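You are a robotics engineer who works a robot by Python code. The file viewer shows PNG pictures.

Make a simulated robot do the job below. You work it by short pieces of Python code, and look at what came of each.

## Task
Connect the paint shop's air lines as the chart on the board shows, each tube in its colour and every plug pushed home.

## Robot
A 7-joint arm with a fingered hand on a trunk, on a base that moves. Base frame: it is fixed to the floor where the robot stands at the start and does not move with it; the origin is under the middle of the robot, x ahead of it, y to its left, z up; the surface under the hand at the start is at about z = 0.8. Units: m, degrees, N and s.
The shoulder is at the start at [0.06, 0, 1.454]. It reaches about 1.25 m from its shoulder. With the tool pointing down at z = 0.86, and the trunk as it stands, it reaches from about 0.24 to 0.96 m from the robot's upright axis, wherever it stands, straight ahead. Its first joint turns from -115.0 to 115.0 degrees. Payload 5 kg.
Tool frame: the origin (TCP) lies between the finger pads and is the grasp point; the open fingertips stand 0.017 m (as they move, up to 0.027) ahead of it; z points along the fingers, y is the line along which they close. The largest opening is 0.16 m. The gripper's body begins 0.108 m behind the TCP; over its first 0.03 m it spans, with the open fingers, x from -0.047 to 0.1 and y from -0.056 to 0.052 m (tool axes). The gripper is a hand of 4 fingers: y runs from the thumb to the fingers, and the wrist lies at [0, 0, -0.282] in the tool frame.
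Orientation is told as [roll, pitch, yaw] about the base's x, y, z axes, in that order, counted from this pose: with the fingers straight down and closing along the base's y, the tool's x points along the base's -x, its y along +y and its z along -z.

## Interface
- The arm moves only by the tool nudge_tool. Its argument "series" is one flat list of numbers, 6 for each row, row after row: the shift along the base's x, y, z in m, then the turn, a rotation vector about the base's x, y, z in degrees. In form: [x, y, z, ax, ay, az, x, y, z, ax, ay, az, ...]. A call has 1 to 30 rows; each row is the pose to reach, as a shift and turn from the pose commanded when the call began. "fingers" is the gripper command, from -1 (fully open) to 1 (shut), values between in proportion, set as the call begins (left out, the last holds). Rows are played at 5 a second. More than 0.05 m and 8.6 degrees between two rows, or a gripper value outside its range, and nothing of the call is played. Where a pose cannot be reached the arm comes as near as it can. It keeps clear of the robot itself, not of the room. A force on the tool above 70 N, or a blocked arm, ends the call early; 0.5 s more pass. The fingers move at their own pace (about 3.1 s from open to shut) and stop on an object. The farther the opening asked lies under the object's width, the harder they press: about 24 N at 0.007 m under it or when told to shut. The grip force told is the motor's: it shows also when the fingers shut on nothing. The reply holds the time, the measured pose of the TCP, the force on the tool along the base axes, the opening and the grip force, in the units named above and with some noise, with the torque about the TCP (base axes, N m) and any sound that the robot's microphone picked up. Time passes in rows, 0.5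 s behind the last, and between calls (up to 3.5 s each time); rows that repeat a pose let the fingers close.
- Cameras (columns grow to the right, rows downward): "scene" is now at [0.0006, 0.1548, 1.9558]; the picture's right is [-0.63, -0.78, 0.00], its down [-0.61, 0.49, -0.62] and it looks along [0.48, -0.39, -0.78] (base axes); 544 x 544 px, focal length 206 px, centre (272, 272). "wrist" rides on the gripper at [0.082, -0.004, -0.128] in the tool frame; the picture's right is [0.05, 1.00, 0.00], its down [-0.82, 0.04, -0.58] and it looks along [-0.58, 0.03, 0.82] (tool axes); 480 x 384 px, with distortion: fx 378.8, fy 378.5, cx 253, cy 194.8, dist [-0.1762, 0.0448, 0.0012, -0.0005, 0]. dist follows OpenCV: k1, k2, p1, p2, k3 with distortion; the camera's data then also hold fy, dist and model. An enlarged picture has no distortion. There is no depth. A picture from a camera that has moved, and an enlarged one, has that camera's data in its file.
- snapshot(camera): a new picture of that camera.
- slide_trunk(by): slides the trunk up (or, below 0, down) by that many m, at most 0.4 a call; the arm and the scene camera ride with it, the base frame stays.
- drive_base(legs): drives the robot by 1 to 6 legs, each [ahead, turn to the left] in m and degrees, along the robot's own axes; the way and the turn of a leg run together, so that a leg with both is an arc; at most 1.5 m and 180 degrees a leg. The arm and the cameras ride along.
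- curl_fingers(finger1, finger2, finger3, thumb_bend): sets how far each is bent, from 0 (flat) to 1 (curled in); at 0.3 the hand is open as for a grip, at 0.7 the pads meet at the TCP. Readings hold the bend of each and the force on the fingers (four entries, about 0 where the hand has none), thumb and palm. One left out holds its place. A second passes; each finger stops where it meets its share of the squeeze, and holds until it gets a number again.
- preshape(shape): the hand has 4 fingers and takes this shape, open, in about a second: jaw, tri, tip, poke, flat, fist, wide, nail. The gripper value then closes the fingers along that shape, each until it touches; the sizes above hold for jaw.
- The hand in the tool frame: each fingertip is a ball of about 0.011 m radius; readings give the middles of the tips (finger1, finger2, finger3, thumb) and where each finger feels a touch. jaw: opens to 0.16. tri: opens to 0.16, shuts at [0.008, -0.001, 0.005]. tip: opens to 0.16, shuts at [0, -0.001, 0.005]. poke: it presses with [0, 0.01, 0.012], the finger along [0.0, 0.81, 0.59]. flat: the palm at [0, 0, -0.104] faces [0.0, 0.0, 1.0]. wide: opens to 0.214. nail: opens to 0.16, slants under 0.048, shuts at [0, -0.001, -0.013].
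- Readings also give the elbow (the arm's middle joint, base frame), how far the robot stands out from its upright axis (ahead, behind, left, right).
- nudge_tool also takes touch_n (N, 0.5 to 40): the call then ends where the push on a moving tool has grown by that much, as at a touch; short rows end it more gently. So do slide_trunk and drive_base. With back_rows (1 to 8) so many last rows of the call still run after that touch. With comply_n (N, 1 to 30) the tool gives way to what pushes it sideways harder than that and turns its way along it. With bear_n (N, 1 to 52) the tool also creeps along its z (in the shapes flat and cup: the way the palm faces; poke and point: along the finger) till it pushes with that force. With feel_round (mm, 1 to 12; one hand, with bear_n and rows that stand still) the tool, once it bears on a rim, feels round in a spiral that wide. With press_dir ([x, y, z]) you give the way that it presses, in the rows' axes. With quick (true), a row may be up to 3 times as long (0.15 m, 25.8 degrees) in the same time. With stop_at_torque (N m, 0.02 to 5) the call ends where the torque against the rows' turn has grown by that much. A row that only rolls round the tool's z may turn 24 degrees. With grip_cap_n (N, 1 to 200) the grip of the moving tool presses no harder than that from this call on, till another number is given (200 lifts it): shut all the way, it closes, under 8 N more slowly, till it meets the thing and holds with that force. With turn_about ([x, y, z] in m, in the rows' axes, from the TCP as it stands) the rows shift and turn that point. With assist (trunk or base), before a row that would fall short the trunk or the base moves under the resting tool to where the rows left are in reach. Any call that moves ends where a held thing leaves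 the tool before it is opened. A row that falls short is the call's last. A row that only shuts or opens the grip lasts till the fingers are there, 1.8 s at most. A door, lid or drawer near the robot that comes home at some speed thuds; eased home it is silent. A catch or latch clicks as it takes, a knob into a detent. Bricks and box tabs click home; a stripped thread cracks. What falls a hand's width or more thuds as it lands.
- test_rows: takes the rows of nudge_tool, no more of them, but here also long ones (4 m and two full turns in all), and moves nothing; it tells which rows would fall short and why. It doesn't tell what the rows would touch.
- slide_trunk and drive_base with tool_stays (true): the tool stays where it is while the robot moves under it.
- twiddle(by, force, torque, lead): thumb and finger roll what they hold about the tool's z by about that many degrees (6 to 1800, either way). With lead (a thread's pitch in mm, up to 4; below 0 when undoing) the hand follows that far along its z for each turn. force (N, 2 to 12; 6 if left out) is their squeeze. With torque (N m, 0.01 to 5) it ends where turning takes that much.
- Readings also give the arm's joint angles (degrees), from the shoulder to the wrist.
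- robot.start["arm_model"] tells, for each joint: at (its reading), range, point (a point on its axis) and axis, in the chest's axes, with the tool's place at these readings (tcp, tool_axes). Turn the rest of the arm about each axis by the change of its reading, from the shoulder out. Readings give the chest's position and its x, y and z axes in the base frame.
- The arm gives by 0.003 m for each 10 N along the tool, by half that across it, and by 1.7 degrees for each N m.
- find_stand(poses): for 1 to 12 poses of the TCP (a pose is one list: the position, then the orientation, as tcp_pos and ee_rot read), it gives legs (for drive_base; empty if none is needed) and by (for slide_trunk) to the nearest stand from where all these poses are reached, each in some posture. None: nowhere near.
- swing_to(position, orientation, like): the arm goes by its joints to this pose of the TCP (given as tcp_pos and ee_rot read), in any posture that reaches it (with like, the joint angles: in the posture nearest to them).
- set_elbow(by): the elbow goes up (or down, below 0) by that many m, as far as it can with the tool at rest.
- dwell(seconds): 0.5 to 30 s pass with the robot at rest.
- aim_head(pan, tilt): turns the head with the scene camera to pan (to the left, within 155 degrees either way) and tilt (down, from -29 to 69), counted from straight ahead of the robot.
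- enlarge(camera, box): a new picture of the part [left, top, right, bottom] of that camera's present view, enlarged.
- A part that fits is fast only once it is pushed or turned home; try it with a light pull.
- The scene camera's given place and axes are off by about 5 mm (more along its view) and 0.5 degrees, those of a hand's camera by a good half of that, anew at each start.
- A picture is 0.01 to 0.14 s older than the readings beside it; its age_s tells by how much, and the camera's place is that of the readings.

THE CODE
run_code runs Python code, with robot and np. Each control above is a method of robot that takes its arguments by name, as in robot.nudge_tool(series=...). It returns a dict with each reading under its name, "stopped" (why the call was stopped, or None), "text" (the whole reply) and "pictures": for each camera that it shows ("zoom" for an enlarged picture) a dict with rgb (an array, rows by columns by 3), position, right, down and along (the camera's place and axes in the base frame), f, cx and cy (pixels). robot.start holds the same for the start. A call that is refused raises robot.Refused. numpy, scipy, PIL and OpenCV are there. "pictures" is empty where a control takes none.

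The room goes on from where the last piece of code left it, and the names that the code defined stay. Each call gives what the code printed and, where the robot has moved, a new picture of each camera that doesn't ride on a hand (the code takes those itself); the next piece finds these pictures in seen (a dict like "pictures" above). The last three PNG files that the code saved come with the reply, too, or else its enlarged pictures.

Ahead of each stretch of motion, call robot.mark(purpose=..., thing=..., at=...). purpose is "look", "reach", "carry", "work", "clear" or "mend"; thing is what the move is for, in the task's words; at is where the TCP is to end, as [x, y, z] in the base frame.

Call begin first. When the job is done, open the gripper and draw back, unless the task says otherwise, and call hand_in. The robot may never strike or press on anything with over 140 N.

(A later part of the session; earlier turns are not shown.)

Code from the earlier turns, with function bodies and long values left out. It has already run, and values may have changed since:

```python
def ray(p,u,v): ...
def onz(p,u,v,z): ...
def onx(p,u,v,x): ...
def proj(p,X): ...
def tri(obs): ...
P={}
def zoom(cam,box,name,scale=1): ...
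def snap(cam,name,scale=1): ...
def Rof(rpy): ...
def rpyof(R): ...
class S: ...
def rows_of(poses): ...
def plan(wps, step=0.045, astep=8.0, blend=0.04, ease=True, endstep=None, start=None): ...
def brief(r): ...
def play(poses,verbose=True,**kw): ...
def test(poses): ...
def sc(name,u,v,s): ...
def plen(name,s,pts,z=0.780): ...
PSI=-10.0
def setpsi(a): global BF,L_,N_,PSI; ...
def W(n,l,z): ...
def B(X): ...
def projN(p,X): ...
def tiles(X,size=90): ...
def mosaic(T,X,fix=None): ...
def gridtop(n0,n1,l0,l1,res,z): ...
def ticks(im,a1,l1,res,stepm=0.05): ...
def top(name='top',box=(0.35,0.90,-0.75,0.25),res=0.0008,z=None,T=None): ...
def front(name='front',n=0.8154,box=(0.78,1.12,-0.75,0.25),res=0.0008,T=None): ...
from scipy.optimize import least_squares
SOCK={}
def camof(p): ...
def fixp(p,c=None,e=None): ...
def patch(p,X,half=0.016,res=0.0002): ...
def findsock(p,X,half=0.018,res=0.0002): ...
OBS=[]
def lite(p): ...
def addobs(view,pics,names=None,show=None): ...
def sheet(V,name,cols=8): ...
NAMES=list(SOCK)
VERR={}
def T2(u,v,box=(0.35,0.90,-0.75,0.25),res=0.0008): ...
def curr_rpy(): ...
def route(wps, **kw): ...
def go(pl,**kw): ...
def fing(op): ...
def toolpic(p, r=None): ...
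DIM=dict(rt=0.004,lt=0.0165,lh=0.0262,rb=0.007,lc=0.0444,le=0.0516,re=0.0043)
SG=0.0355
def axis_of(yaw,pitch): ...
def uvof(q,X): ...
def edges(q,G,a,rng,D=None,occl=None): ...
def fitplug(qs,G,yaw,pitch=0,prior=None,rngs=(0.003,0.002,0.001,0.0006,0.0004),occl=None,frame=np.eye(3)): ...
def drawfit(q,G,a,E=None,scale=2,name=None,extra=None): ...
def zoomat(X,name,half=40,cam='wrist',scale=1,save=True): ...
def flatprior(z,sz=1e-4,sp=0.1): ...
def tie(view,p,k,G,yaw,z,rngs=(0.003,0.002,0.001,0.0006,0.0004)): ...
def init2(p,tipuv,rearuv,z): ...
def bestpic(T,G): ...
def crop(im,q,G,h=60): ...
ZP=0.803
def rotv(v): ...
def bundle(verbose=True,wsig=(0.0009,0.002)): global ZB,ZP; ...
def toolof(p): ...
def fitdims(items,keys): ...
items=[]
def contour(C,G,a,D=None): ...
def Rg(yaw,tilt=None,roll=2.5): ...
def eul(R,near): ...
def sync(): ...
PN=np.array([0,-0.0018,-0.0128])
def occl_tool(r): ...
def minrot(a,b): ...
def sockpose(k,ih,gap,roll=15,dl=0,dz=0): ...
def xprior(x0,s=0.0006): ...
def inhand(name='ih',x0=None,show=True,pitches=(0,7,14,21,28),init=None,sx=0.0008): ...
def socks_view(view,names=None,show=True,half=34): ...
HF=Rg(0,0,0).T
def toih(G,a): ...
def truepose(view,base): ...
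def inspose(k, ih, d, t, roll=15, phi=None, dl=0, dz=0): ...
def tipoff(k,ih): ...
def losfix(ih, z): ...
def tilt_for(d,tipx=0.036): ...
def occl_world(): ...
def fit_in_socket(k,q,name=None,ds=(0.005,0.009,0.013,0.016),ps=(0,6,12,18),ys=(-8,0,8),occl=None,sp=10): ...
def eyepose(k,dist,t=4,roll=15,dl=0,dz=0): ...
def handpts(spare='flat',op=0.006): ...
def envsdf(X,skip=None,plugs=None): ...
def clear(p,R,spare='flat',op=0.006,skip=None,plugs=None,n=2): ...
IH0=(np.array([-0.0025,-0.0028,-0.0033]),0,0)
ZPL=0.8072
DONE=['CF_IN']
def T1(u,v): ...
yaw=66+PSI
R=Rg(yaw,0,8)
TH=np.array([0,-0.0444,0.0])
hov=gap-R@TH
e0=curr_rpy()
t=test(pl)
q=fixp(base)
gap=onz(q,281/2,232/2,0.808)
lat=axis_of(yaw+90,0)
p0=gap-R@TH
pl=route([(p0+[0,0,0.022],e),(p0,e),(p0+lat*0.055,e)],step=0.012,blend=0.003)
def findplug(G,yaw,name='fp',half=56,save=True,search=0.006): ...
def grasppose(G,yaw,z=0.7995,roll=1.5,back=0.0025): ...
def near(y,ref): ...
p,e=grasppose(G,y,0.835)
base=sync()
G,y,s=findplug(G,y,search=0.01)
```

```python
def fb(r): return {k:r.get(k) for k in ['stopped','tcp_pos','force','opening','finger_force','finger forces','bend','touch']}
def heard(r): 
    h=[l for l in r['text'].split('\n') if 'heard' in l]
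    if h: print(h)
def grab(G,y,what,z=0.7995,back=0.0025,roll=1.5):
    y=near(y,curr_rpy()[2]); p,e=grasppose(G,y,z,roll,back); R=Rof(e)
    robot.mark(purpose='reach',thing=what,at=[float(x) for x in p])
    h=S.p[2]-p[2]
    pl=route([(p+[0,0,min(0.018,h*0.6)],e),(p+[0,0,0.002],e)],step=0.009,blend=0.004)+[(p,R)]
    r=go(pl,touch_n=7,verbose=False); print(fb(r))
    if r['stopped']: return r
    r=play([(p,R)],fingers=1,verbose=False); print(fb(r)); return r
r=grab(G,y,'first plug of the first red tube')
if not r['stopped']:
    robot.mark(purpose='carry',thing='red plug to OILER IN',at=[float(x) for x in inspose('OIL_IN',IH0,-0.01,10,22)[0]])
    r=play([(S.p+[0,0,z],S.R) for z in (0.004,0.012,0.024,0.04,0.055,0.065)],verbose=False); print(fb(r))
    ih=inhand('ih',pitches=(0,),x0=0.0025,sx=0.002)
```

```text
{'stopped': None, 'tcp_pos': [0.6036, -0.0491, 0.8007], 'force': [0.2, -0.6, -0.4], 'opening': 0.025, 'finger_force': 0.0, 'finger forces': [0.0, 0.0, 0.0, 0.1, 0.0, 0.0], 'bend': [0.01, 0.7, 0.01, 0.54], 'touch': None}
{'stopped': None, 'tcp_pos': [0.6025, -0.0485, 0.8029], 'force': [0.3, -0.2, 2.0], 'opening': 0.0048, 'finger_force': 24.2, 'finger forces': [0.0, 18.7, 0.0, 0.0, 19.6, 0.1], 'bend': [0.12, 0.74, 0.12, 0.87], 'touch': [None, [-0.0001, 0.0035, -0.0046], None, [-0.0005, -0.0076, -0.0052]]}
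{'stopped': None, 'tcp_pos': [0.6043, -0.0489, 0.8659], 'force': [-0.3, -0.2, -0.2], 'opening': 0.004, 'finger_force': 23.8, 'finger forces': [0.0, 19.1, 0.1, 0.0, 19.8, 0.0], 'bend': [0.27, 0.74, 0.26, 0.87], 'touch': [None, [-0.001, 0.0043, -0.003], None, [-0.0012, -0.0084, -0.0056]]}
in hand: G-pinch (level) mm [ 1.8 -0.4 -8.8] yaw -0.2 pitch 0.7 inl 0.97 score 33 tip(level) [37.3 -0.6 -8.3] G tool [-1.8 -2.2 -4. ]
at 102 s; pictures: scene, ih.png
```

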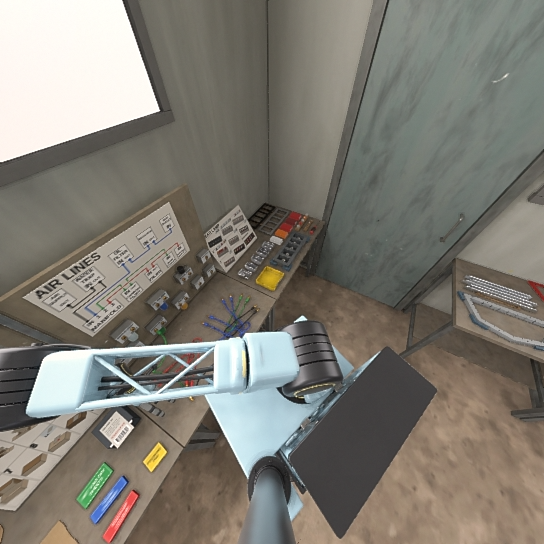

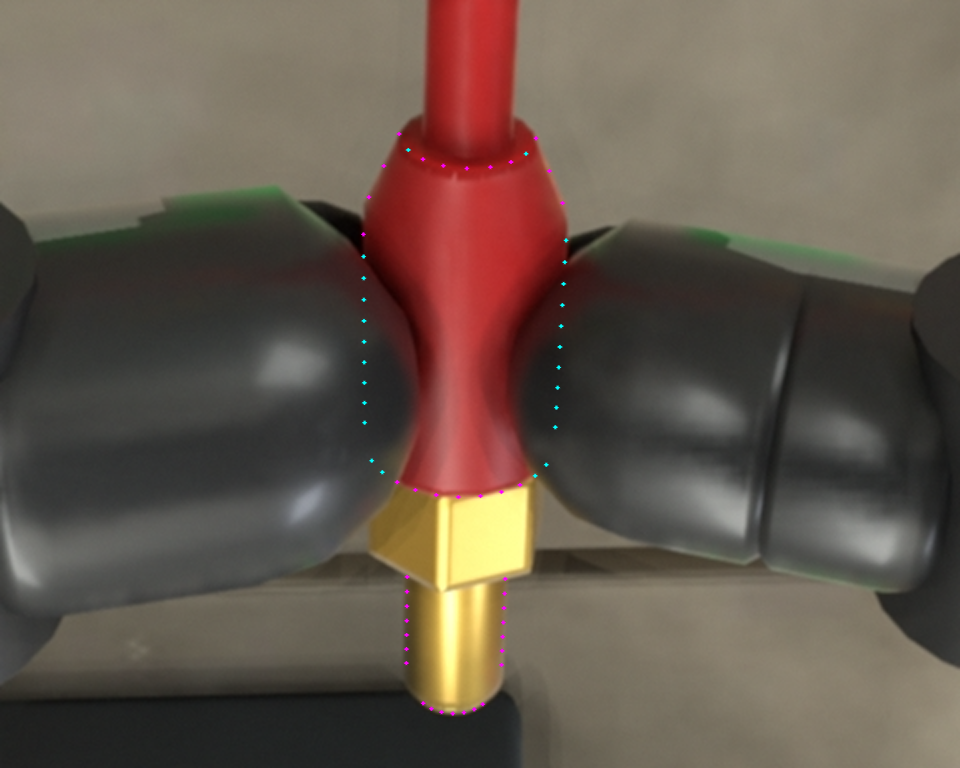

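```python
ZSEAT=-0.0036
def losfix(ih,z=None):
    z=ZSEAT if z is None else z; c=toolpic(P['ih'])['position']; G=ih[0]; return (c+(G-c)*(z-c[2])/(G[2]-c[2]),ih[1],ih[2])
def inspose(k,ih,d,t,roll=15,phi=None,dl=0,dz=0,dc=0.003):
    # the pin goes along its own axis through a point dc inside the mouth; d is the depth of its tip
    G,y,pp=ih; a=HF@axis_of(y,pp); R=Rg(PSI,-t,roll)@minrot(a,HF[:,0]); ax=R@a
    tip=SOCK[k]+N_*dc+ax*(d-dc)/(ax@N_)+L_*dl+np.array([0,0,dz])
    return tip-ax*SG-R@G,R
VN=[10]
def look_sock(k=None,show=False):
    VN[0]+=1; v='w%03d'%VN[0]; base=socks_view(v,names=[n for n in NAMES if n not in DONE],show=show); got=[o[2] for o in OBS if o[0]==v]
    if got: bundle(False)
    else: VERR[v]=np.zeros(6)
    S.p,S.R=truepose(v,base); S.rpy=curr_rpy(); S.view=v; print(v,got,(VERR[v][:3]*1000).round(1)); return base
def carry(k,vias,roll,t=10,what='',ih=None,**kw):
    p1,R1=inspose(k,ih,-0.011,t,roll); e1=eul(R1,vias[-1][1][2] if vias else curr_rpy()[2]); ax=R1@HF[:,0]
    robot.mark(purpose='carry',thing=what,at=[float(x) for x in p1])
    kw=dict(dict(blend=0.035,astep=8.3,step=0.04),**kw)
    pl=route(vias+[(p1-N_*0.05+[0,0,0.004],e1),(p1,e1)],**kw)
    t_=robot.test_rows(series=rows_of(pl if len(pl)<=30 else [pl[int(i)] for i in np.linspace(0,len(pl)-1,30)]))
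    if 'every row' not in t_['text']: print(t_['text']); return None
    r=go(pl,verbose=False); print(len(pl),brief(r)); heard(r); return r
ih=losfix(ih); sync()
r=carry('OIL_IN',[(W(0.58,0.0,0.965),[3,0,65]),(W(0.585,-0.22,0.985),[14,-5,15])],26,what='red plug to OILER IN',ih=ih)
if r:
    look_sock(); ih=losfix(inhand('ih',init=ih)); tipoff('OIL_IN',ih); snap('wrist','n1',2)
    print(clear(*inspose('OIL_IN',ih,0.007,10,26),'bent'))
```

```text
16 {'stopped': None, 'clock': 105.8, 'tcp_pos': [0.6794, -0.4536, 0.9075], 'ee_rot': [26.4, -8.5, -13.3], 'force': [0.2, 0.8, -0.5], 'moment': [0.03, 0.02, -0.02], 'opening': 0.0039, 'finger_force': 24.1, 'joint angles': [-15.1, 71.8, -15.5, 90.4, -104.4, -43.6, 11.8]}
w011 ['CF_OUT', 'OIL_IN', 'OIL_OUT'] [-0.1 -0.   0.6]
in hand: G-pinch (level) mm [ 2.1 -0.6 -9.3] yaw -0.1 pitch 3.1 inl 0.80 score 28 tip(level) [37.6 -0.7 -7.4] G tool [-2.1 -2.4 -3.5]
tip from mouth (n,l,z) mm [-11.8  -1.4   0.7] plug yaw -5.2 pitch 11.2
bossREG_IN 2 bowlOF 5
at 106 s; pictures: scene, ih.png, n1.png
```

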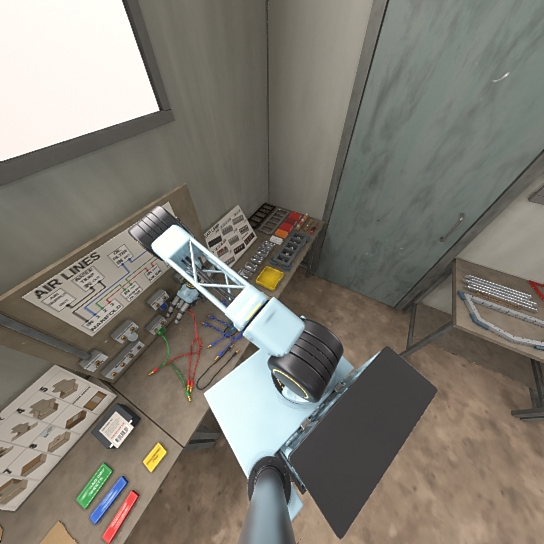

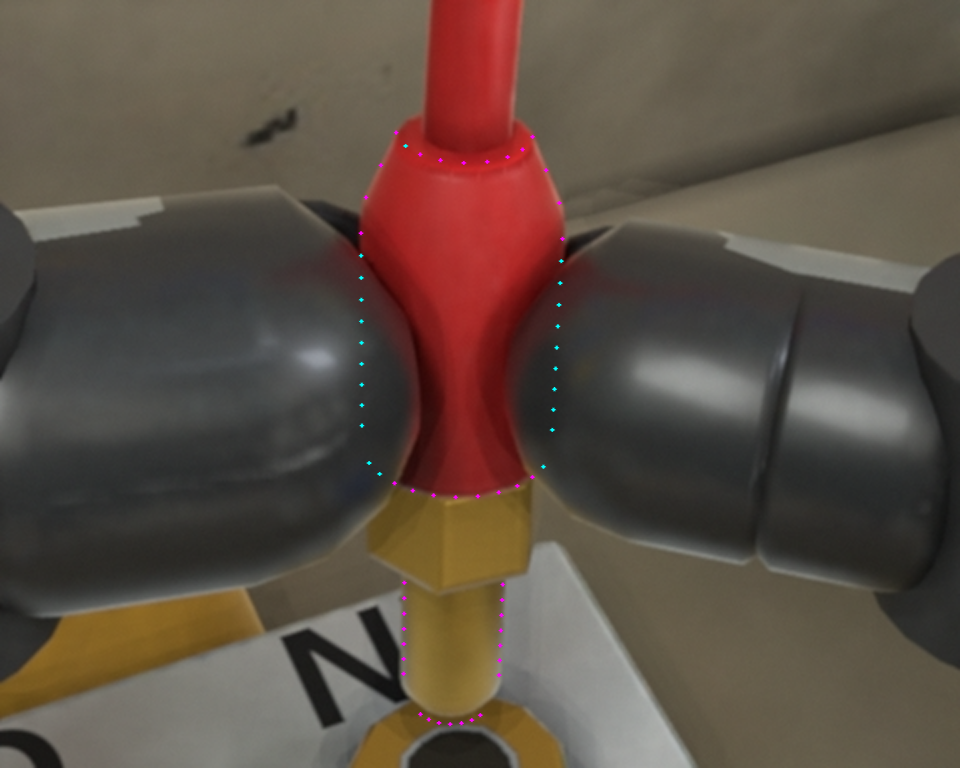

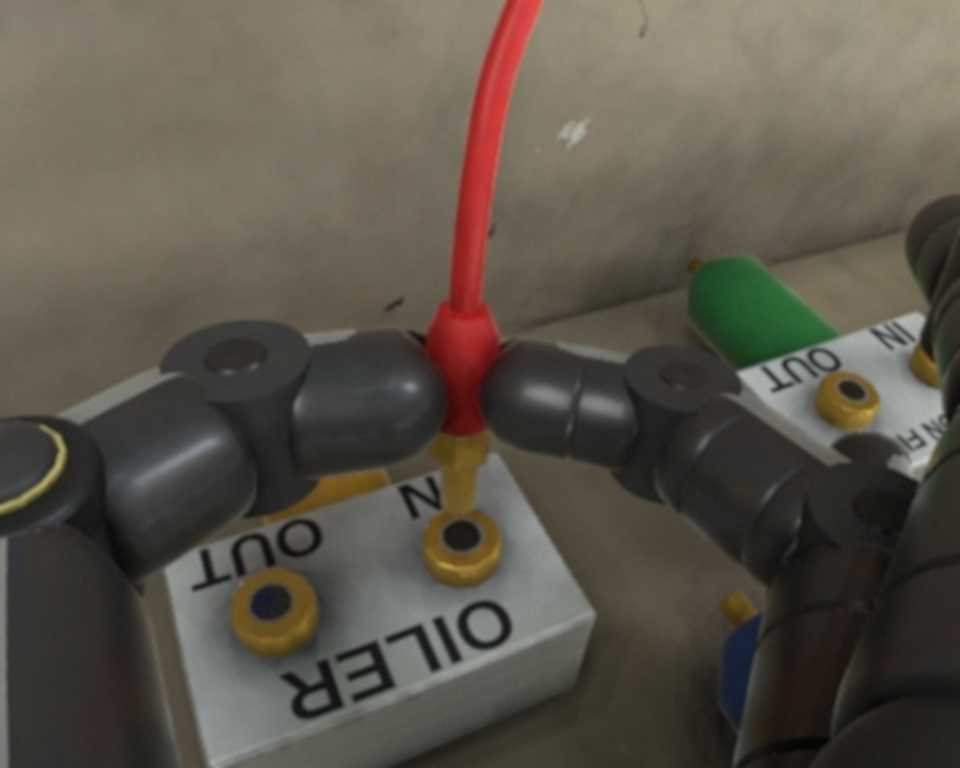

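```python
def inhand(name='ih',init=None,show=True):
    p=robot.enlarge(camera='wrist',box=[150,130,320,266])['pictures']['zoom']; P[name]=p; q=toolpic(p); oc=occl_tool(S.last); best=None
    pri=lambda g,y,pp:[(g[2]-ZSEAT)/0.0001,(pp-0.6)/0.15]
    starts=[init] if init else [(np.array([x,-0.0024,ZSEAT]),0,0.6) for x in(-0.006,-0.004,-0.002,0,0.002)]
    for G0,y0,p0 in starts:
        f=fitplug([q],G0,y0,p0,prior=pri,occl=oc,frame=HF,rngs=(0.0015,0.001,0.0006,0.0004)); s=f[4][0][2].sum()*f[3]
        if best is None or s>best[0]: best=(s,f)
    G,y,pp,inl,E=best[1]; print('in hand G',(G*1000).round(1),'yaw %.1f pitch %.1f inl %.2f score %.0f'%(y,pp,inl,best[0]))
    if show: drawfit(q,G,HF@axis_of(y,pp),E[0],2,name)
    S.ihq=(inl,best[0]); return G,y,pp
def stage1(k,ih,roll,t=10,what='',depth=0.0075):
    robot.mark(purpose='work',thing=what,at=[float(x) for x in inspose(k,ih,depth,t,roll)[0]])
    pl=[inspose(k,ih,d,t,roll) for d in list(np.array([-8,-5,-2.5,-0.5,1.5,3.5,5.5])/1000)+[depth]]
    r=play(pl,touch_n=7,verbose=False); print(fb(r)); heard(r); return r
def rearpose(k,rear,t,roll,back=0.0115,up=0.001):
    R=Rg(PSI,-t,roll); return rear-R@np.array([-back,-0.0028,-0.0128+up]),R
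def slideback(k,roll,t=10,op=0.028,droop=(0,-0.0095)):
    rear=SOCK[k]-N_*0.0432+L_*droop[0]+np.array([0,0,droop[1]])
    p,R=rearpose(k,rear,t,roll,back=0.0125); p0=S.p.copy(); ax=S.R@HF[:,0]
    pl=[(p0,S.R)]*2+plan([(p0+(p-p0)*0.5+S.R[:,2]*(-0.003),R),(p,R)],step=0.008,blend=0.003)
    r=play(pl,fingers=fing(op),verbose=False); print(fb(r)); heard(r); return r
def look_plug(k,name='ps',**kw):
    look_sock(); zoom('wrist',[140,160,330,312],name,1)
    f=fit_in_socket(k,fixp(P[name],e=VERR[S.view]),name,occl=occl_world(),**kw)
    rear=f[0]-axis_of(f[1],f[2])*(DIM['le']-SG); print('rear in tool',(S.R.T@(rear-S.p)*1000).round(1),'rel sock',(B(rear-SOCK[k])*1000).round(1)); return f,rear
ih=inhand('ih',init=(ih[0],ih[1],0.6),show=False); tipoff('OIL_IN',ih)
r=stage1('OIL_IN',ih,26,what='red plug into OILER IN')
zoom('wrist',[140,160,330,312],'n2',2);
```

```text
in hand G [-2.1 -2.5 -3.6] yaw -0.1 pitch 0.5 inl 0.95 score 31
tip from mouth (n,l,z) mm [-11.5  -0.7  -0.6] plug yaw -4.0 pitch 8.9
{'stopped': None, 'tcp_pos': [0.697, -0.4534, 0.9073], 'force': [-2.2, 0.4, -1.0], 'opening': 0.0039, 'finger_force': 24.4, 'finger forces': [0.0, 19.4, 0.1, 0.1, 22.7, 0.1], 'bend': [0.27, 0.74, 0.27, 0.59], 'touch': [None, [0.0009, 0.0037, -0.0033], None, [-0.0013, -0.0087, -0.005]]}
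at 108 s; pictures: scene, n2.png
```

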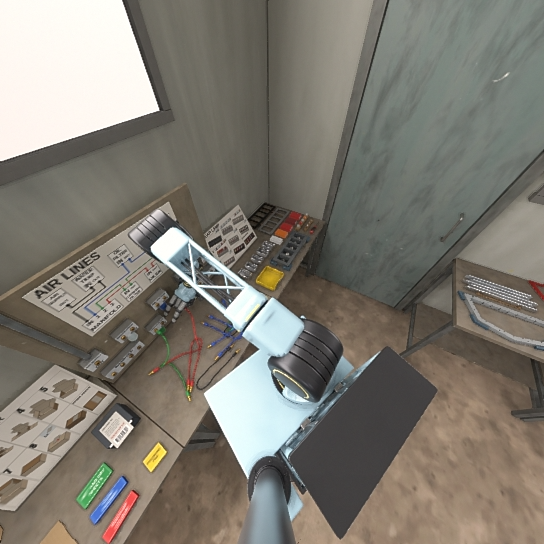

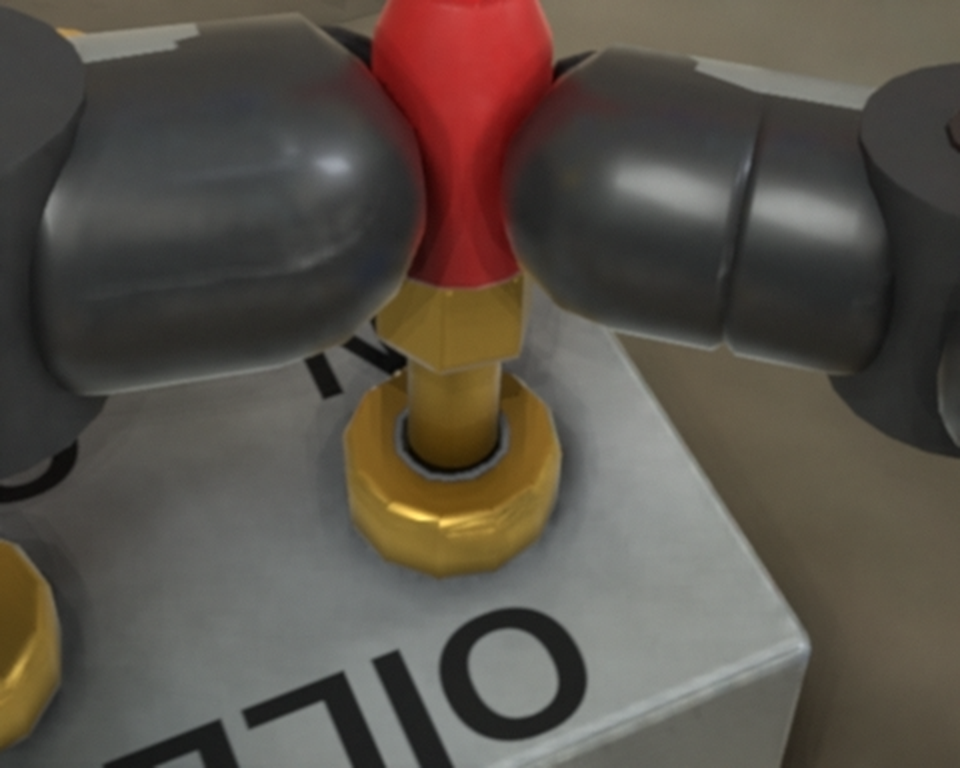

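```python
print(clear(*inspose('OIL_IN',ih,0.010,9,26),'bent'))
pl=[inspose('OIL_IN',ih,d,9.5,26) for d in (0.009,0.0105,0.012,0.0125,0.0125)]
r=play(pl,touch_n=11,verbose=False); print(fb(r)); heard(r)
Sp,SR=S.p,S.R; look_sock(); ih2=inhand('ih',init=ih,show=False); tipoff('OIL_IN',ih2); S.p,S.R=Sp,SR
zoom('wrist',[140,160,330,312],'n2',2);
r=slideback('OIL_IN',26,droop=(0.003,-0.009))
f,rear=look_plug('OIL_IN')
```

```text
bossREG_IN 3 bowlOF 3
{'stopped': None, 'tcp_pos': [0.7001, -0.4554, 0.908], 'force': [-10.6, 2.0, -2.1], 'opening': 0.0038, 'finger_force': 23.8, 'finger forces': [0.1, 19.5, 0.1, 0.0, 22.9, 0.1], 'bend': [0.27, 0.74, 0.27, 0.59], 'touch': [None, [0.0, 0.0036, -0.0038], None, [-0.0001, -0.0089, -0.0049]]}
w012 ['CF_OUT'] [-0.1  0.4  0.5]
in hand G [-0.8 -2.9 -3.6] yaw -0.2 pitch 0.6 inl 0.83 score 21
tip from mouth (n,l,z) mm [ 7.   0.1 -0.4] plug yaw -4.4 pitch 8.4
{'stopped': None, 'tcp_pos': [0.6749, -0.4437, 0.8932], 'force': [-0.6, 0.1, -0.6], 'opening': 0.0285, 'finger_force': 0.1, 'finger forces': [0.1, 0.0, 0.0, 0.0, 0.1, 0.0], 'bend': [0.02, 0.68, 0.02, 0.53], 'touch': None}
w013 ['OIL_OUT'] [-0.2  0.3 -0.6]
OIL_IN depth 6.8 mm yaw -5.9 pitch 10.2 inl 0.84 score 31
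rear in tool [-13.2  -2.  -14.1] rel sock [-42.8   4.4  -7.8]
at 114 s; pictures: scene, n2.png, ps.png
```

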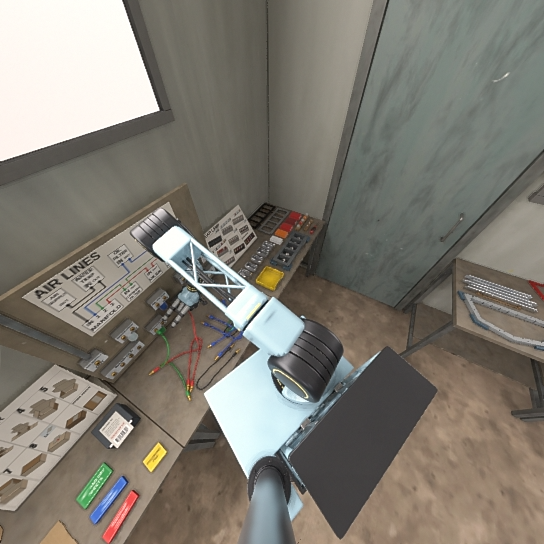

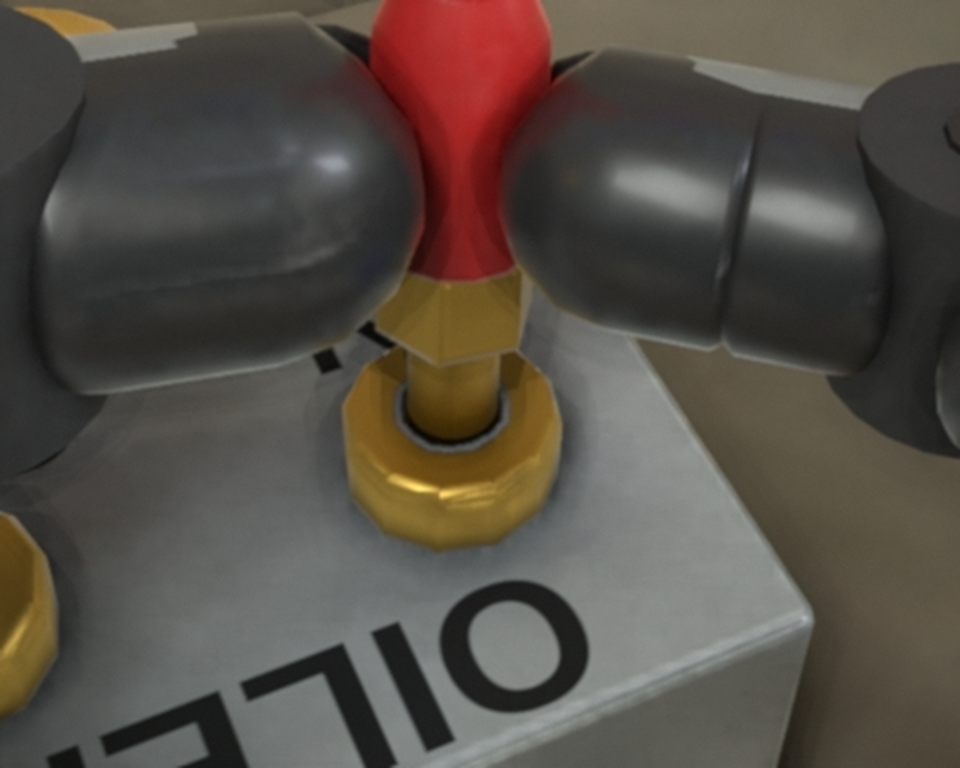

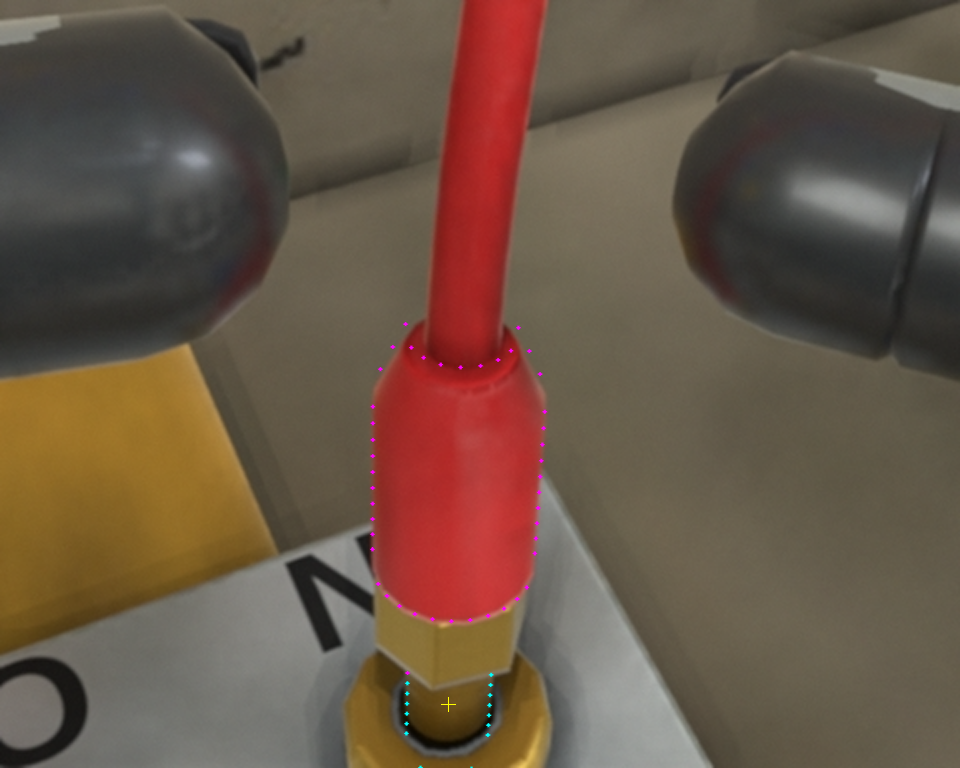

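```python
_edges=edges
KW={'k5':1.0,'k2':1.0}
def edges(q,G,a,rng,D=None,occl=None):
    tg,nrm,wt,ppm,K=_edges(q,G,a,rng,D,occl); return tg,nrm,wt*np.where(K==5,KW['k5'],np.where(K==2,KW['k2'],1)),ppm,K
KW.update(k5=0.0,k2=2.0)
f,rear=look_plug('OIL_IN')
```

```text
w014 ['OIL_OUT'] [-0.2  0.3 -0.5]
OIL_IN depth 6.8 mm yaw -6.0 pitch 10.3 inl 0.82 score 31
rear in tool [-13.2  -2.  -14. ] rel sock [-42.7   4.4  -7.9]
at 114 s; pictures: ps.png
```

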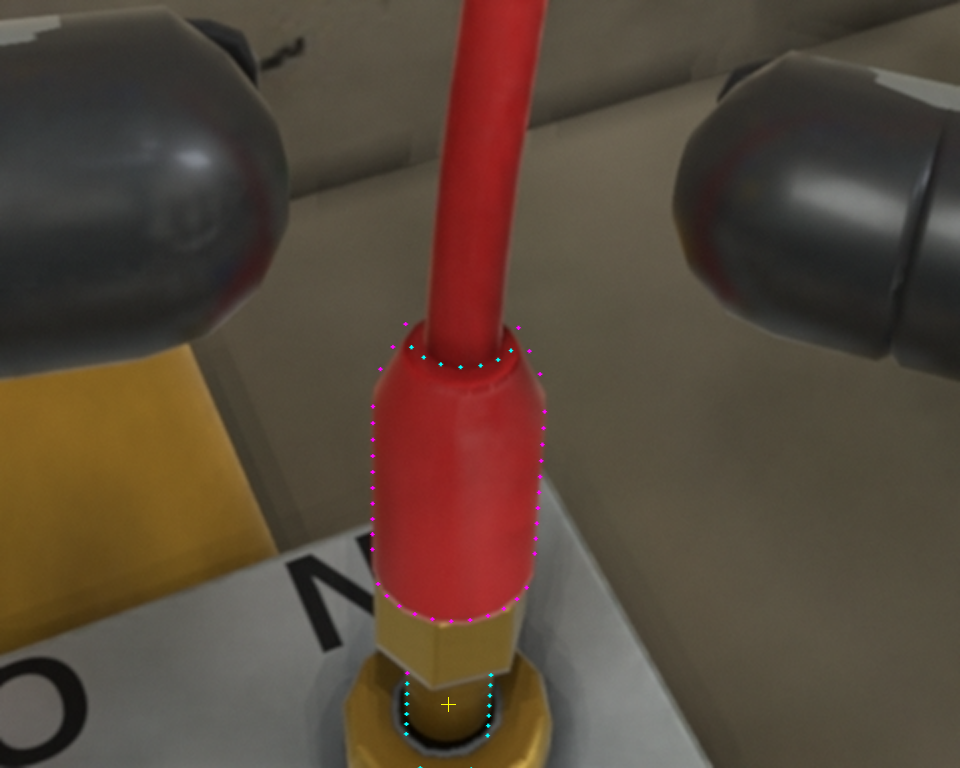

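```python
KW.update(k5=1.0,k2=2.0)
def scaled(s): D=dict(DIM); D['rb']*=s; D['re']*=s; return D
def fitplug(qs,G,yaw,pitch=0,prior=None,rngs=(0.003,0.002,0.001,0.0006,0.0004),occl=None,frame=np.eye(3)):
    x=np.r_[G,yaw/1000,pitch/1000,0.0]
    ax=lambda x: frame@axis_of(x[3]*1000,x[4]*1000); Dm=lambda x: scaled(1+x[5]*10)
    npri=1+(len(prior(x[:3],0,0)) if prior else 0)
    def loss(z):
        rho=np.vstack([np.log1p(z),1/(1+z),-1/(1+z)**2]); rho[:,-npri:]=np.vstack([z[-npri:],np.ones(npri),np.zeros(npri)]); return rho
    for rng in rngs:
        E=[edges(q,x[:3],ax(x),rng,Dm(x),occl) for q in qs]
        def res(y):
            out=[]
            for q,(tg,nrm,wt,ppm,K) in zip(qs,E):
                X=contour(q['position'],y[:3],ax(y),Dm(y))[0]
                out+=list(((uvof(q,X)-tg)*nrm).sum(1)*wt/max(0.5,ppm*max(0.00008,rng*0.15)))
            if prior: out+=list(prior(y[:3],y[3]*1000,y[4]*1000))
            return np.array(out+[y[5]*10/0.012])
        r=least_squares(res,x,x_scale=1e-3,loss=loss,f_scale=1.5); x=r.x
    n=sum(len(e[2]) for e in E); ww=np.concatenate([e[2] for e in E]); inl=float(np.mean(np.abs(r.fun[:n][ww>0.2])<2)) if np.any(ww>0.2) else 0
    S.rs=1+x[5]*10
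    return x[:3],x[3]*1000,x[4]*1000,inl,E
# hand-read marks along the axis in two close pictures of plugs lying flat
def along_s(q,G,a,uv,r):
    v=q['position']-G; e1=v-a*(v@a); e1/=np.linalg.norm(e1); ss=np.linspace(-0.005,0.06,1301)
    U=uvof(q,G+a*SG-ss[:,None]*a+r*e1); return ss[np.linalg.norm(U-uv,axis=1).argmin()]*1000
q=fixp(P['fp']); Gf=W(0.6075,0.0555,0.8072); af=axis_of(87.1+PSI,0)
for nme,uv,r in [('tip',(481,686),0.0031),('hex front',(456,541),0.0074),('rim',(474,434),0.007),('rear ring',(463,82),0.0045),('tube',(463,64),0.00285)]: print(nme,along_s(q,Gf,af,(np.array(uv)+.5)/2-.5,r))
q=fixp(P['w3a']); f_=fitplug([q],items[0][1],items[0][2],prior=flatprior(ZPL))
for nme,uv,r in [('tip',(637,665),0.0031),('hex front',(667,610),0.0074),('rim',(660,558),0.007),('rear ring',(686,363),0.0045),('tube',(690,352),0.00285)]: print(nme,along_s(q,f_[0],axis_of(f_[1],0),(np.array(uv)+.5)/2-.5,r))
its=[items[0],items[1],items[2],(fixp(P['fp']),Gf,87.1+PSI)]; ZP_=ZP; ZP=ZPL
print(fitdims(its,['rt','lh','rb','lc','le','re'])); ZP=ZP_
```

```text
tip 2.1
hex front 17.9
rim 26.25
rear ring 50.35000000000001
tube 50.85000000000001
tip 0.5000000000000004
hex front 17.6
rim 25.500000000000004
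rear ring 50.35000000000001
tube 50.050000000000004
{'rt': np.float64(0.003813297758934828), 'lh': np.float64(0.025289297071461842), 'rb': np.float64(0.006977207033972601), 'lc': np.float64(0.04439738359450338), 'le': np.float64(0.050415957803181574), 're': np.float64(0.004433775122658034)}
at 114 s; pictures: none, as the robot has not moved
```

```python
DIM.update(lh=0.0255,le=0.0502,lc=0.0442,lt=0.017)
OBS[:]=[o for o in OBS if o[0]!='w014']
def refit(k,name='ps',**kw):
    f=fit_in_socket(k,fixp(P[name],e=VERR[S.view]),name,occl=occl_world(),**kw)
    rear=f[0]-axis_of(f[1],f[2])*(DIM['le']-SG); print('rear in tool',(S.R.T@(rear-S.p)*1000).round(1),'rel sock',(B(rear-SOCK[k])*1000).round(1)); return f,rear
f,rear=refit('OIL_IN',ps=(0,4,8,12),ys=(-10,-5,0),ds=(0.004,0.006,0.008))
```

```text
OIL_IN depth 5.3 mm yaw -4.2 pitch 6.5 inl 0.98 score 39
rear in tool [-12.   -1.9 -17.2] rel sock [-44.5   3.2  -5.2]
at 114 s; pictures: ps.png
```

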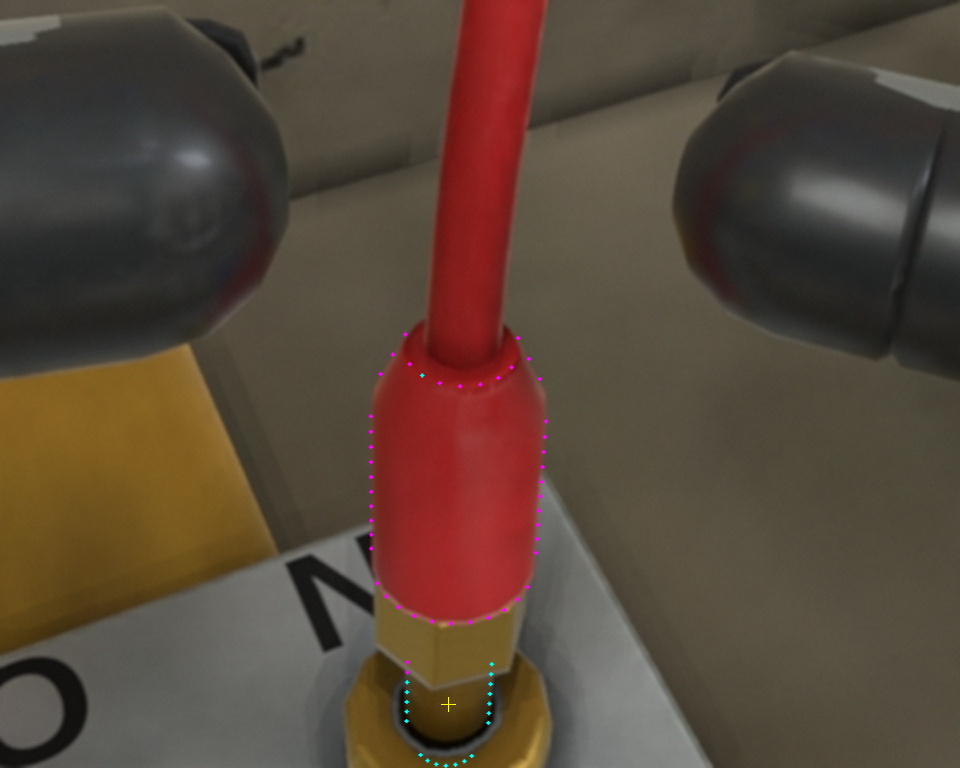

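```python
def fit_in_socket(k,q,name=None,ds=(0.005,0.007),ps=(0,5,10,15),ys=(-12,-6,0,6,12),occl=None,sp=10,d0=0.006,sd=0.0004):
    def pri(g,y,p):
        a=axis_of(y,p); v=SOCK[k]-g; o=v-a*(v@a); return list(o/0.0003*3)+[(p-6)/sp,(y-PSI)/sp,(SG-v@a-d0)/sd]
    oc=(occl or [])+[(SOCK[k]+N_*0.006,0.007)]; C=[]
    for d in ds:
        for p0 in ps:
            for y0 in ys:
                a=axis_of(PSI+y0,p0); G0=SOCK[k]-a*(SG-d); C.append((edges(q,G0,a,0.0012,occl=oc)[2].sum(),G0,PSI+y0,p0))
    C.sort(key=lambda c:-c[0]); best=None
    for _,G0,y0,p0 in C[:6]:
        f=fitplug([q],G0,y0,p0,prior=pri,occl=oc,rngs=(0.002,0.0012,0.0008,0.0005))
        sc_=f[4][0][2].sum()*f[3]
        if best is None or sc_>best[0]: best=(sc_,f)
    G,y,p,inl,E=best[1]; a=axis_of(y,p); d=SG-(SOCK[k]-G)@a; S.psq=(inl,best[0])
    print(k,'depth %.1f mm yaw %.1f pitch %.1f inl %.2f score %.0f'%(d*1000,y-PSI,p,inl,best[0]))
    if name: drawfit(q,G,a,E[0],2,name,extra=[SOCK[k]])
    return G,y,p,d
REAR=np.array([-0.011,-0.0028,-0.0115])
def pushpose(k,dist,roll,t):
    # dist: how far the plug's rear face is from the mouth
    R=Rg(PSI,-t,roll); return SOCK[k]-N_*dist-R@REAR,R
def stage2(k,rear,roll,t=8,what='',end=0.0175):
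    robot.mark(purpose='work',thing=what,at=[float(x) for x in pushpose(k,0.030,roll,t)[0]])
    p=rear-S.R@REAR; d=S.R.T@(p-S.p)
    if abs(d[0])>0.002 or abs(d[1])>0.003 or abs(d[2])>0.0018: r=play([(S.p+(p-S.p)*0.6,S.R),(p,S.R)],verbose=False)
    r=play([(S.p,S.R)],fingers=1,verbose=False); print(fb(r))
    rr=S.R.T@(rear-S.p); rr[0]=REAR[0]; rr[1]=REAR[1]; rr[2]=(rr[2]+REAR[2])/2; R=Rg(PSI,-t,roll)
    P_=lambda dist:(SOCK[k]-N_*dist-R@rr,R)
    pl=plan([P_(0.0435)],step=0.004,astep=3,ease=False)+[P_(d) for d in list(np.arange(0.0415,end+0.0005,-0.002))+[end]]
    r=play(pl,touch_n=36,verbose=False); print(fb(r),r['moment']); heard(r); return r
f,rear=refit('OIL_IN')
print(clear(*pushpose('OIL_IN',0.029,26,8),'bent',0))
r=stage2('OIL_IN',rear,26,what='red plug home in OILER IN')
zoom('wrist',[140,160,330,312],'n2',2);
```

```text
OIL_IN depth 5.7 mm yaw -4.5 pitch 7.2 inl 0.98 score 39
rear in tool [-12.4  -1.9 -16.6] rel sock [-44.    3.4  -5.7]
boxCF 11 bossREG_IN 14
{'stopped': None, 'tcp_pos': [0.6739, -0.4467, 0.9001], 'force': [-1.2, 0.5, 0.4], 'opening': 0.0, 'finger_force': 24.3, 'finger forces': [0.0, 0.1, 0.0, 0.1, 0.2, 0.0], 'bend': [0.14, 0.76, 0.14, 0.86], 'touch': None}
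{'stopped': None, 'tcp_pos': [0.6869, -0.4526, 0.9056], 'force': [-30.1, 6.4, -0.7], 'opening': 0.0, 'finger_force': 24.0, 'finger forces': [0.1, 3.8, 0.0, 0.0, 12.6, 0.1], 'bend': [0.23, 0.76, 0.27, 0.86], 'touch': [None, [-0.0064, 0.0011, -0.0111], None, [-0.0087, -0.0072, -0.012]]} [-0.04, -0.21, -0.22]
['heard: snap']
at 120 s; pictures: scene, ps.png, n2.png
```

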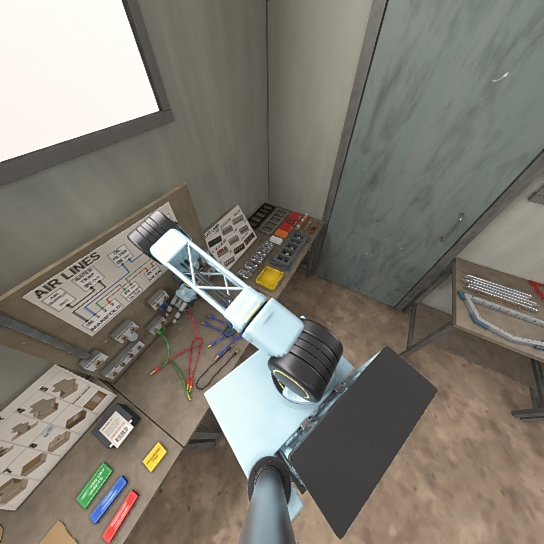

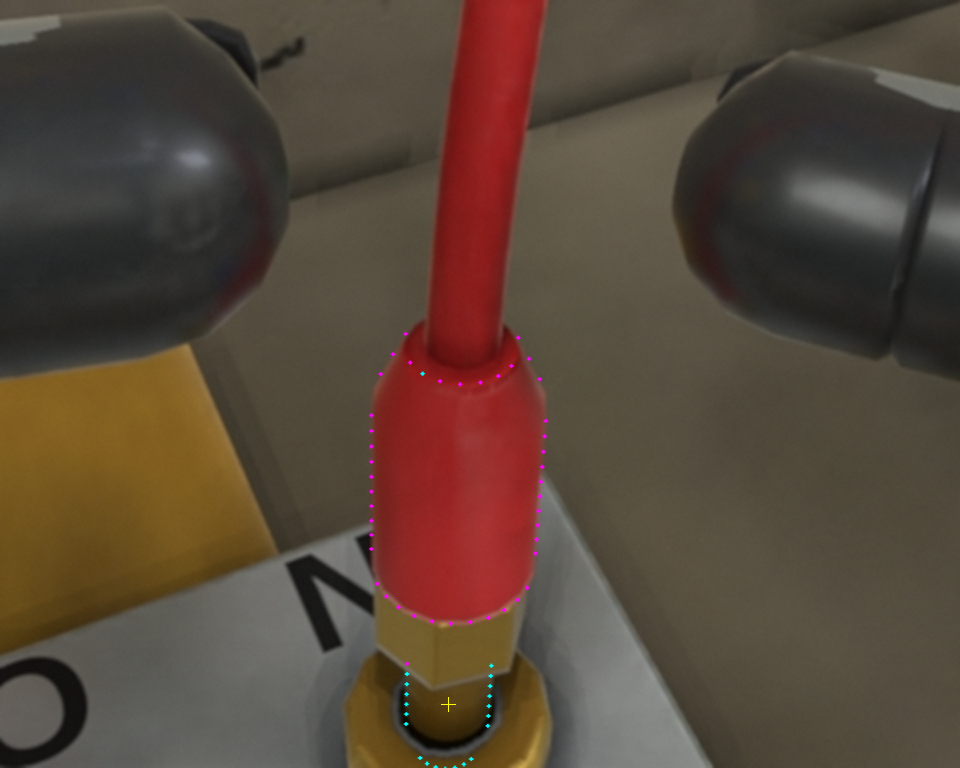

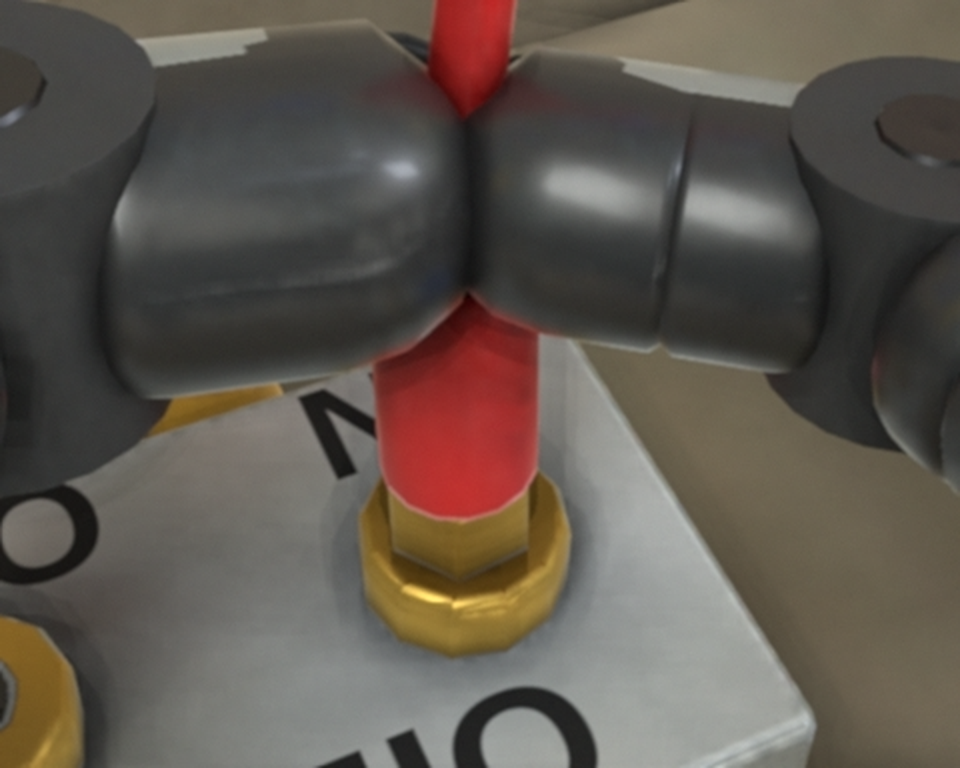

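```python
DONE.append('OIL_IN')
def release(k):
    robot.mark(purpose='clear',thing='plug seated in '+k,at=[float(x) for x in S.p-N_*0.022])
    r=go(route([(S.p-N_*0.022,curr_rpy())],step=0.008),fingers=fing(0.026),verbose=False); print(fb(r)); heard(r); sync(); return r
release('OILER IN')
top('top1')
```

```text
{'stopped': None, 'tcp_pos': [0.6789, -0.4516, 0.9049], 'force': [-0.4, 0.1, 0.5], 'opening': 0.0263, 'finger_force': 0.1, 'finger forces': [0.1, 0.0, 0.0, 0.0, 0.0, 0.1], 'bend': [0.01, 0.69, 0.02, 0.54], 'touch': None}
at 121 s; pictures: scene, top1.png
```

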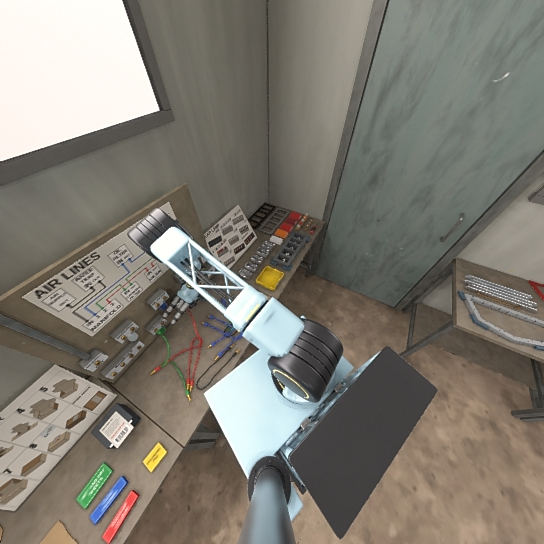

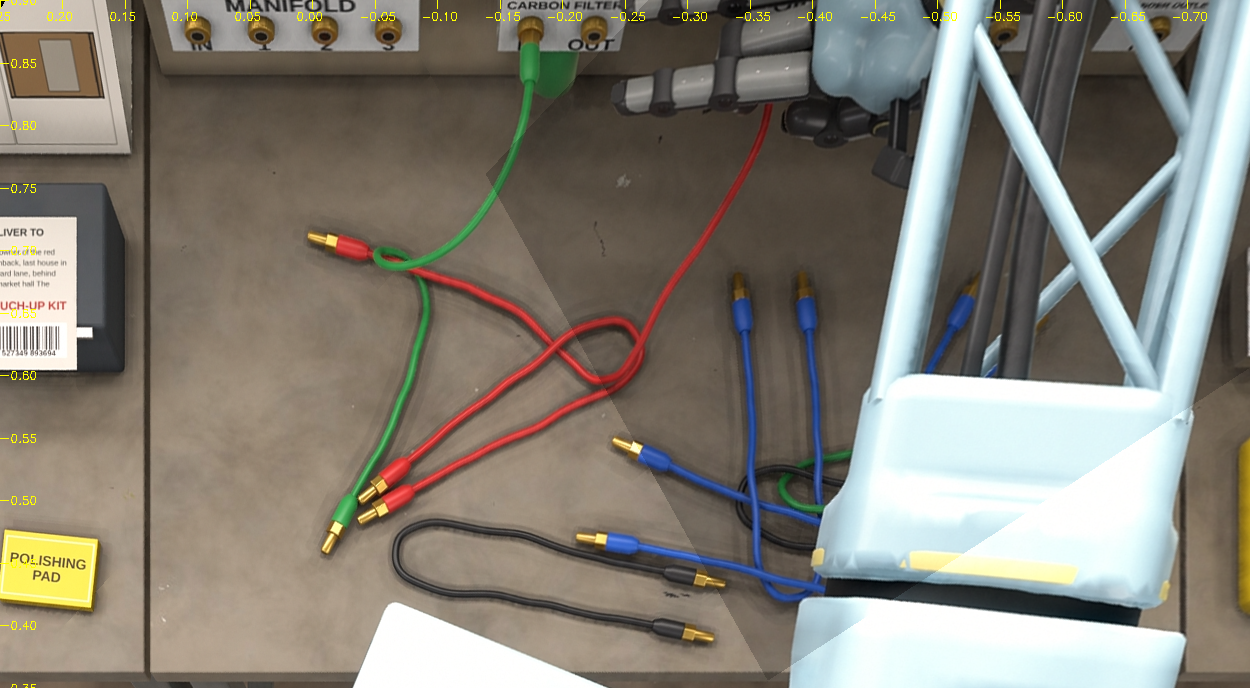

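```python
top('top2',box=(0.42,0.78,-0.36,0.06),res=0.00035)
```

```text
at 121 s; pictures: top2.png
```

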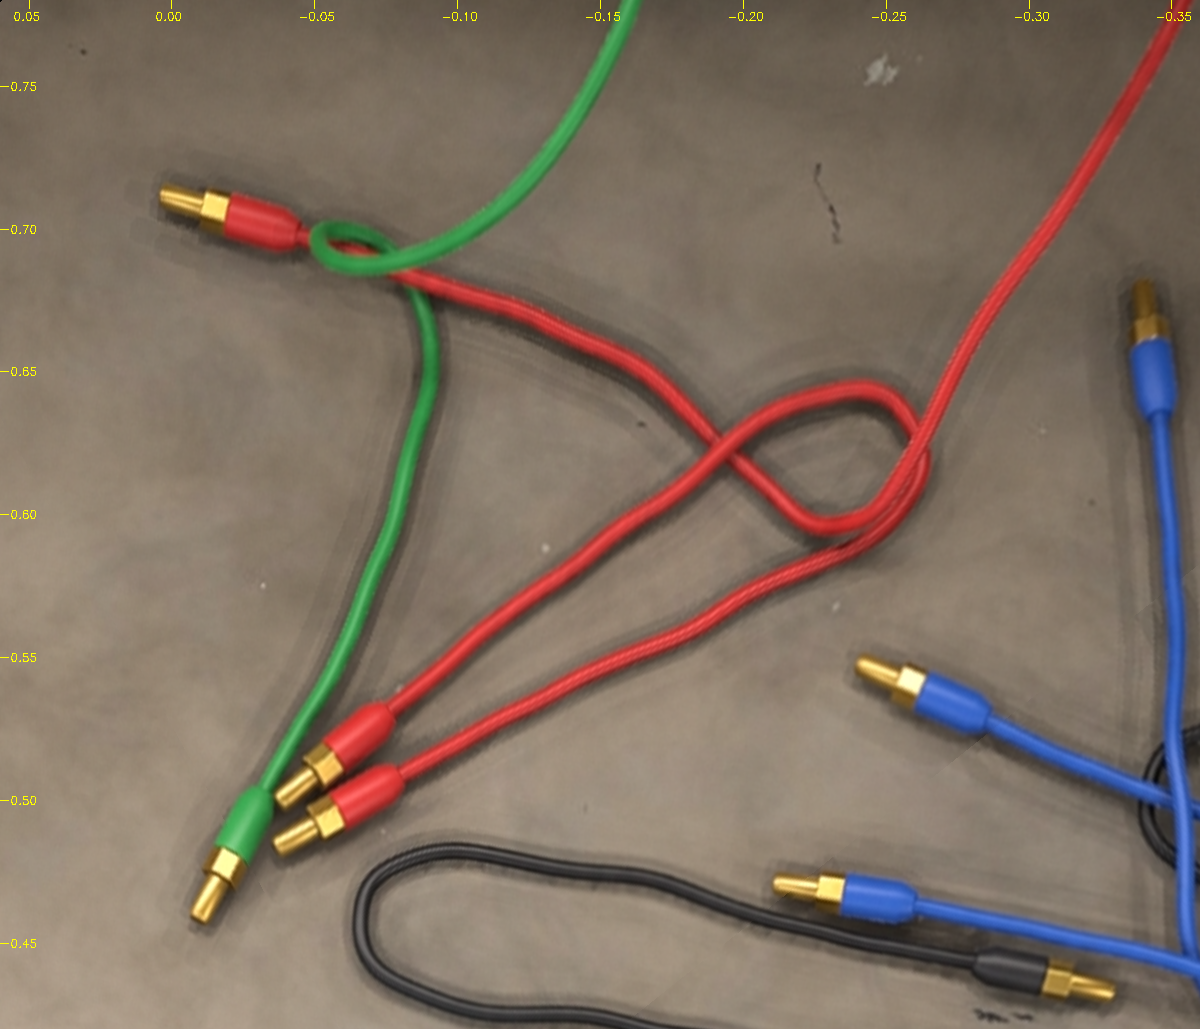

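```python
def chk(pl):
    t_=robot.test_rows(series=rows_of(pl if len(pl)<=30 else [pl[int(i)] for i in np.linspace(0,len(pl)-1,30)]))
    ok='every row' in t_['text']
    if not ok: print(t_['text'])
    return ok
F2=np.array([0,0.0445,0.002])
def sweep_hover(gap,yaw,finger,vias,what,z=0.86):
    roll=8 if finger=='thumb' else -4; R=Rg(yaw,0,roll); e=eul(R,yaw); hov=gap-R@(TH if finger=='thumb' else F2); hov[2]=z
    robot.mark(purpose='reach',thing=what,at=[float(x) for x in hov])
    pl=route(vias+[(hov+[0,0,0.06],e),(hov,e)],step=0.04,astep=8.3,blend=0.03)
    if not chk(pl): return None
    r=go(pl,fingers=fing(0.066),verbose=False); print(len(pl),brief(r)); heard(r); sync(); snap('wrist','n1',2); return r
def up_from_socket(h=0.06): return (S.p-N_*0.012+[0,0,h],curr_rpy())
r=sweep_hover(W(0.530,-0.094,ZPL),122+PSI,'finger',[up_from_socket(),(W(0.60,-0.22,0.99),[10,0,50])],'the two plugs of the second red tube')
```

```text
20 {'stopped': None, 'clock': 125.4, 'tcp_pos': [0.5464, -0.1607, 0.8629], 'ee_rot': [-3.5, -0.1, 112.8], 'force': [0.6, 0.6, 0.7], 'moment': [-0.02, -0.01, 0.03], 'opening': 0.0657, 'finger_force': 0.1, 'joint angles': [-36.9, 67.2, 3.8, 112.8, -142.7, 4.1, -53.4]}
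at 125 s; pictures: scene, n1.png
```

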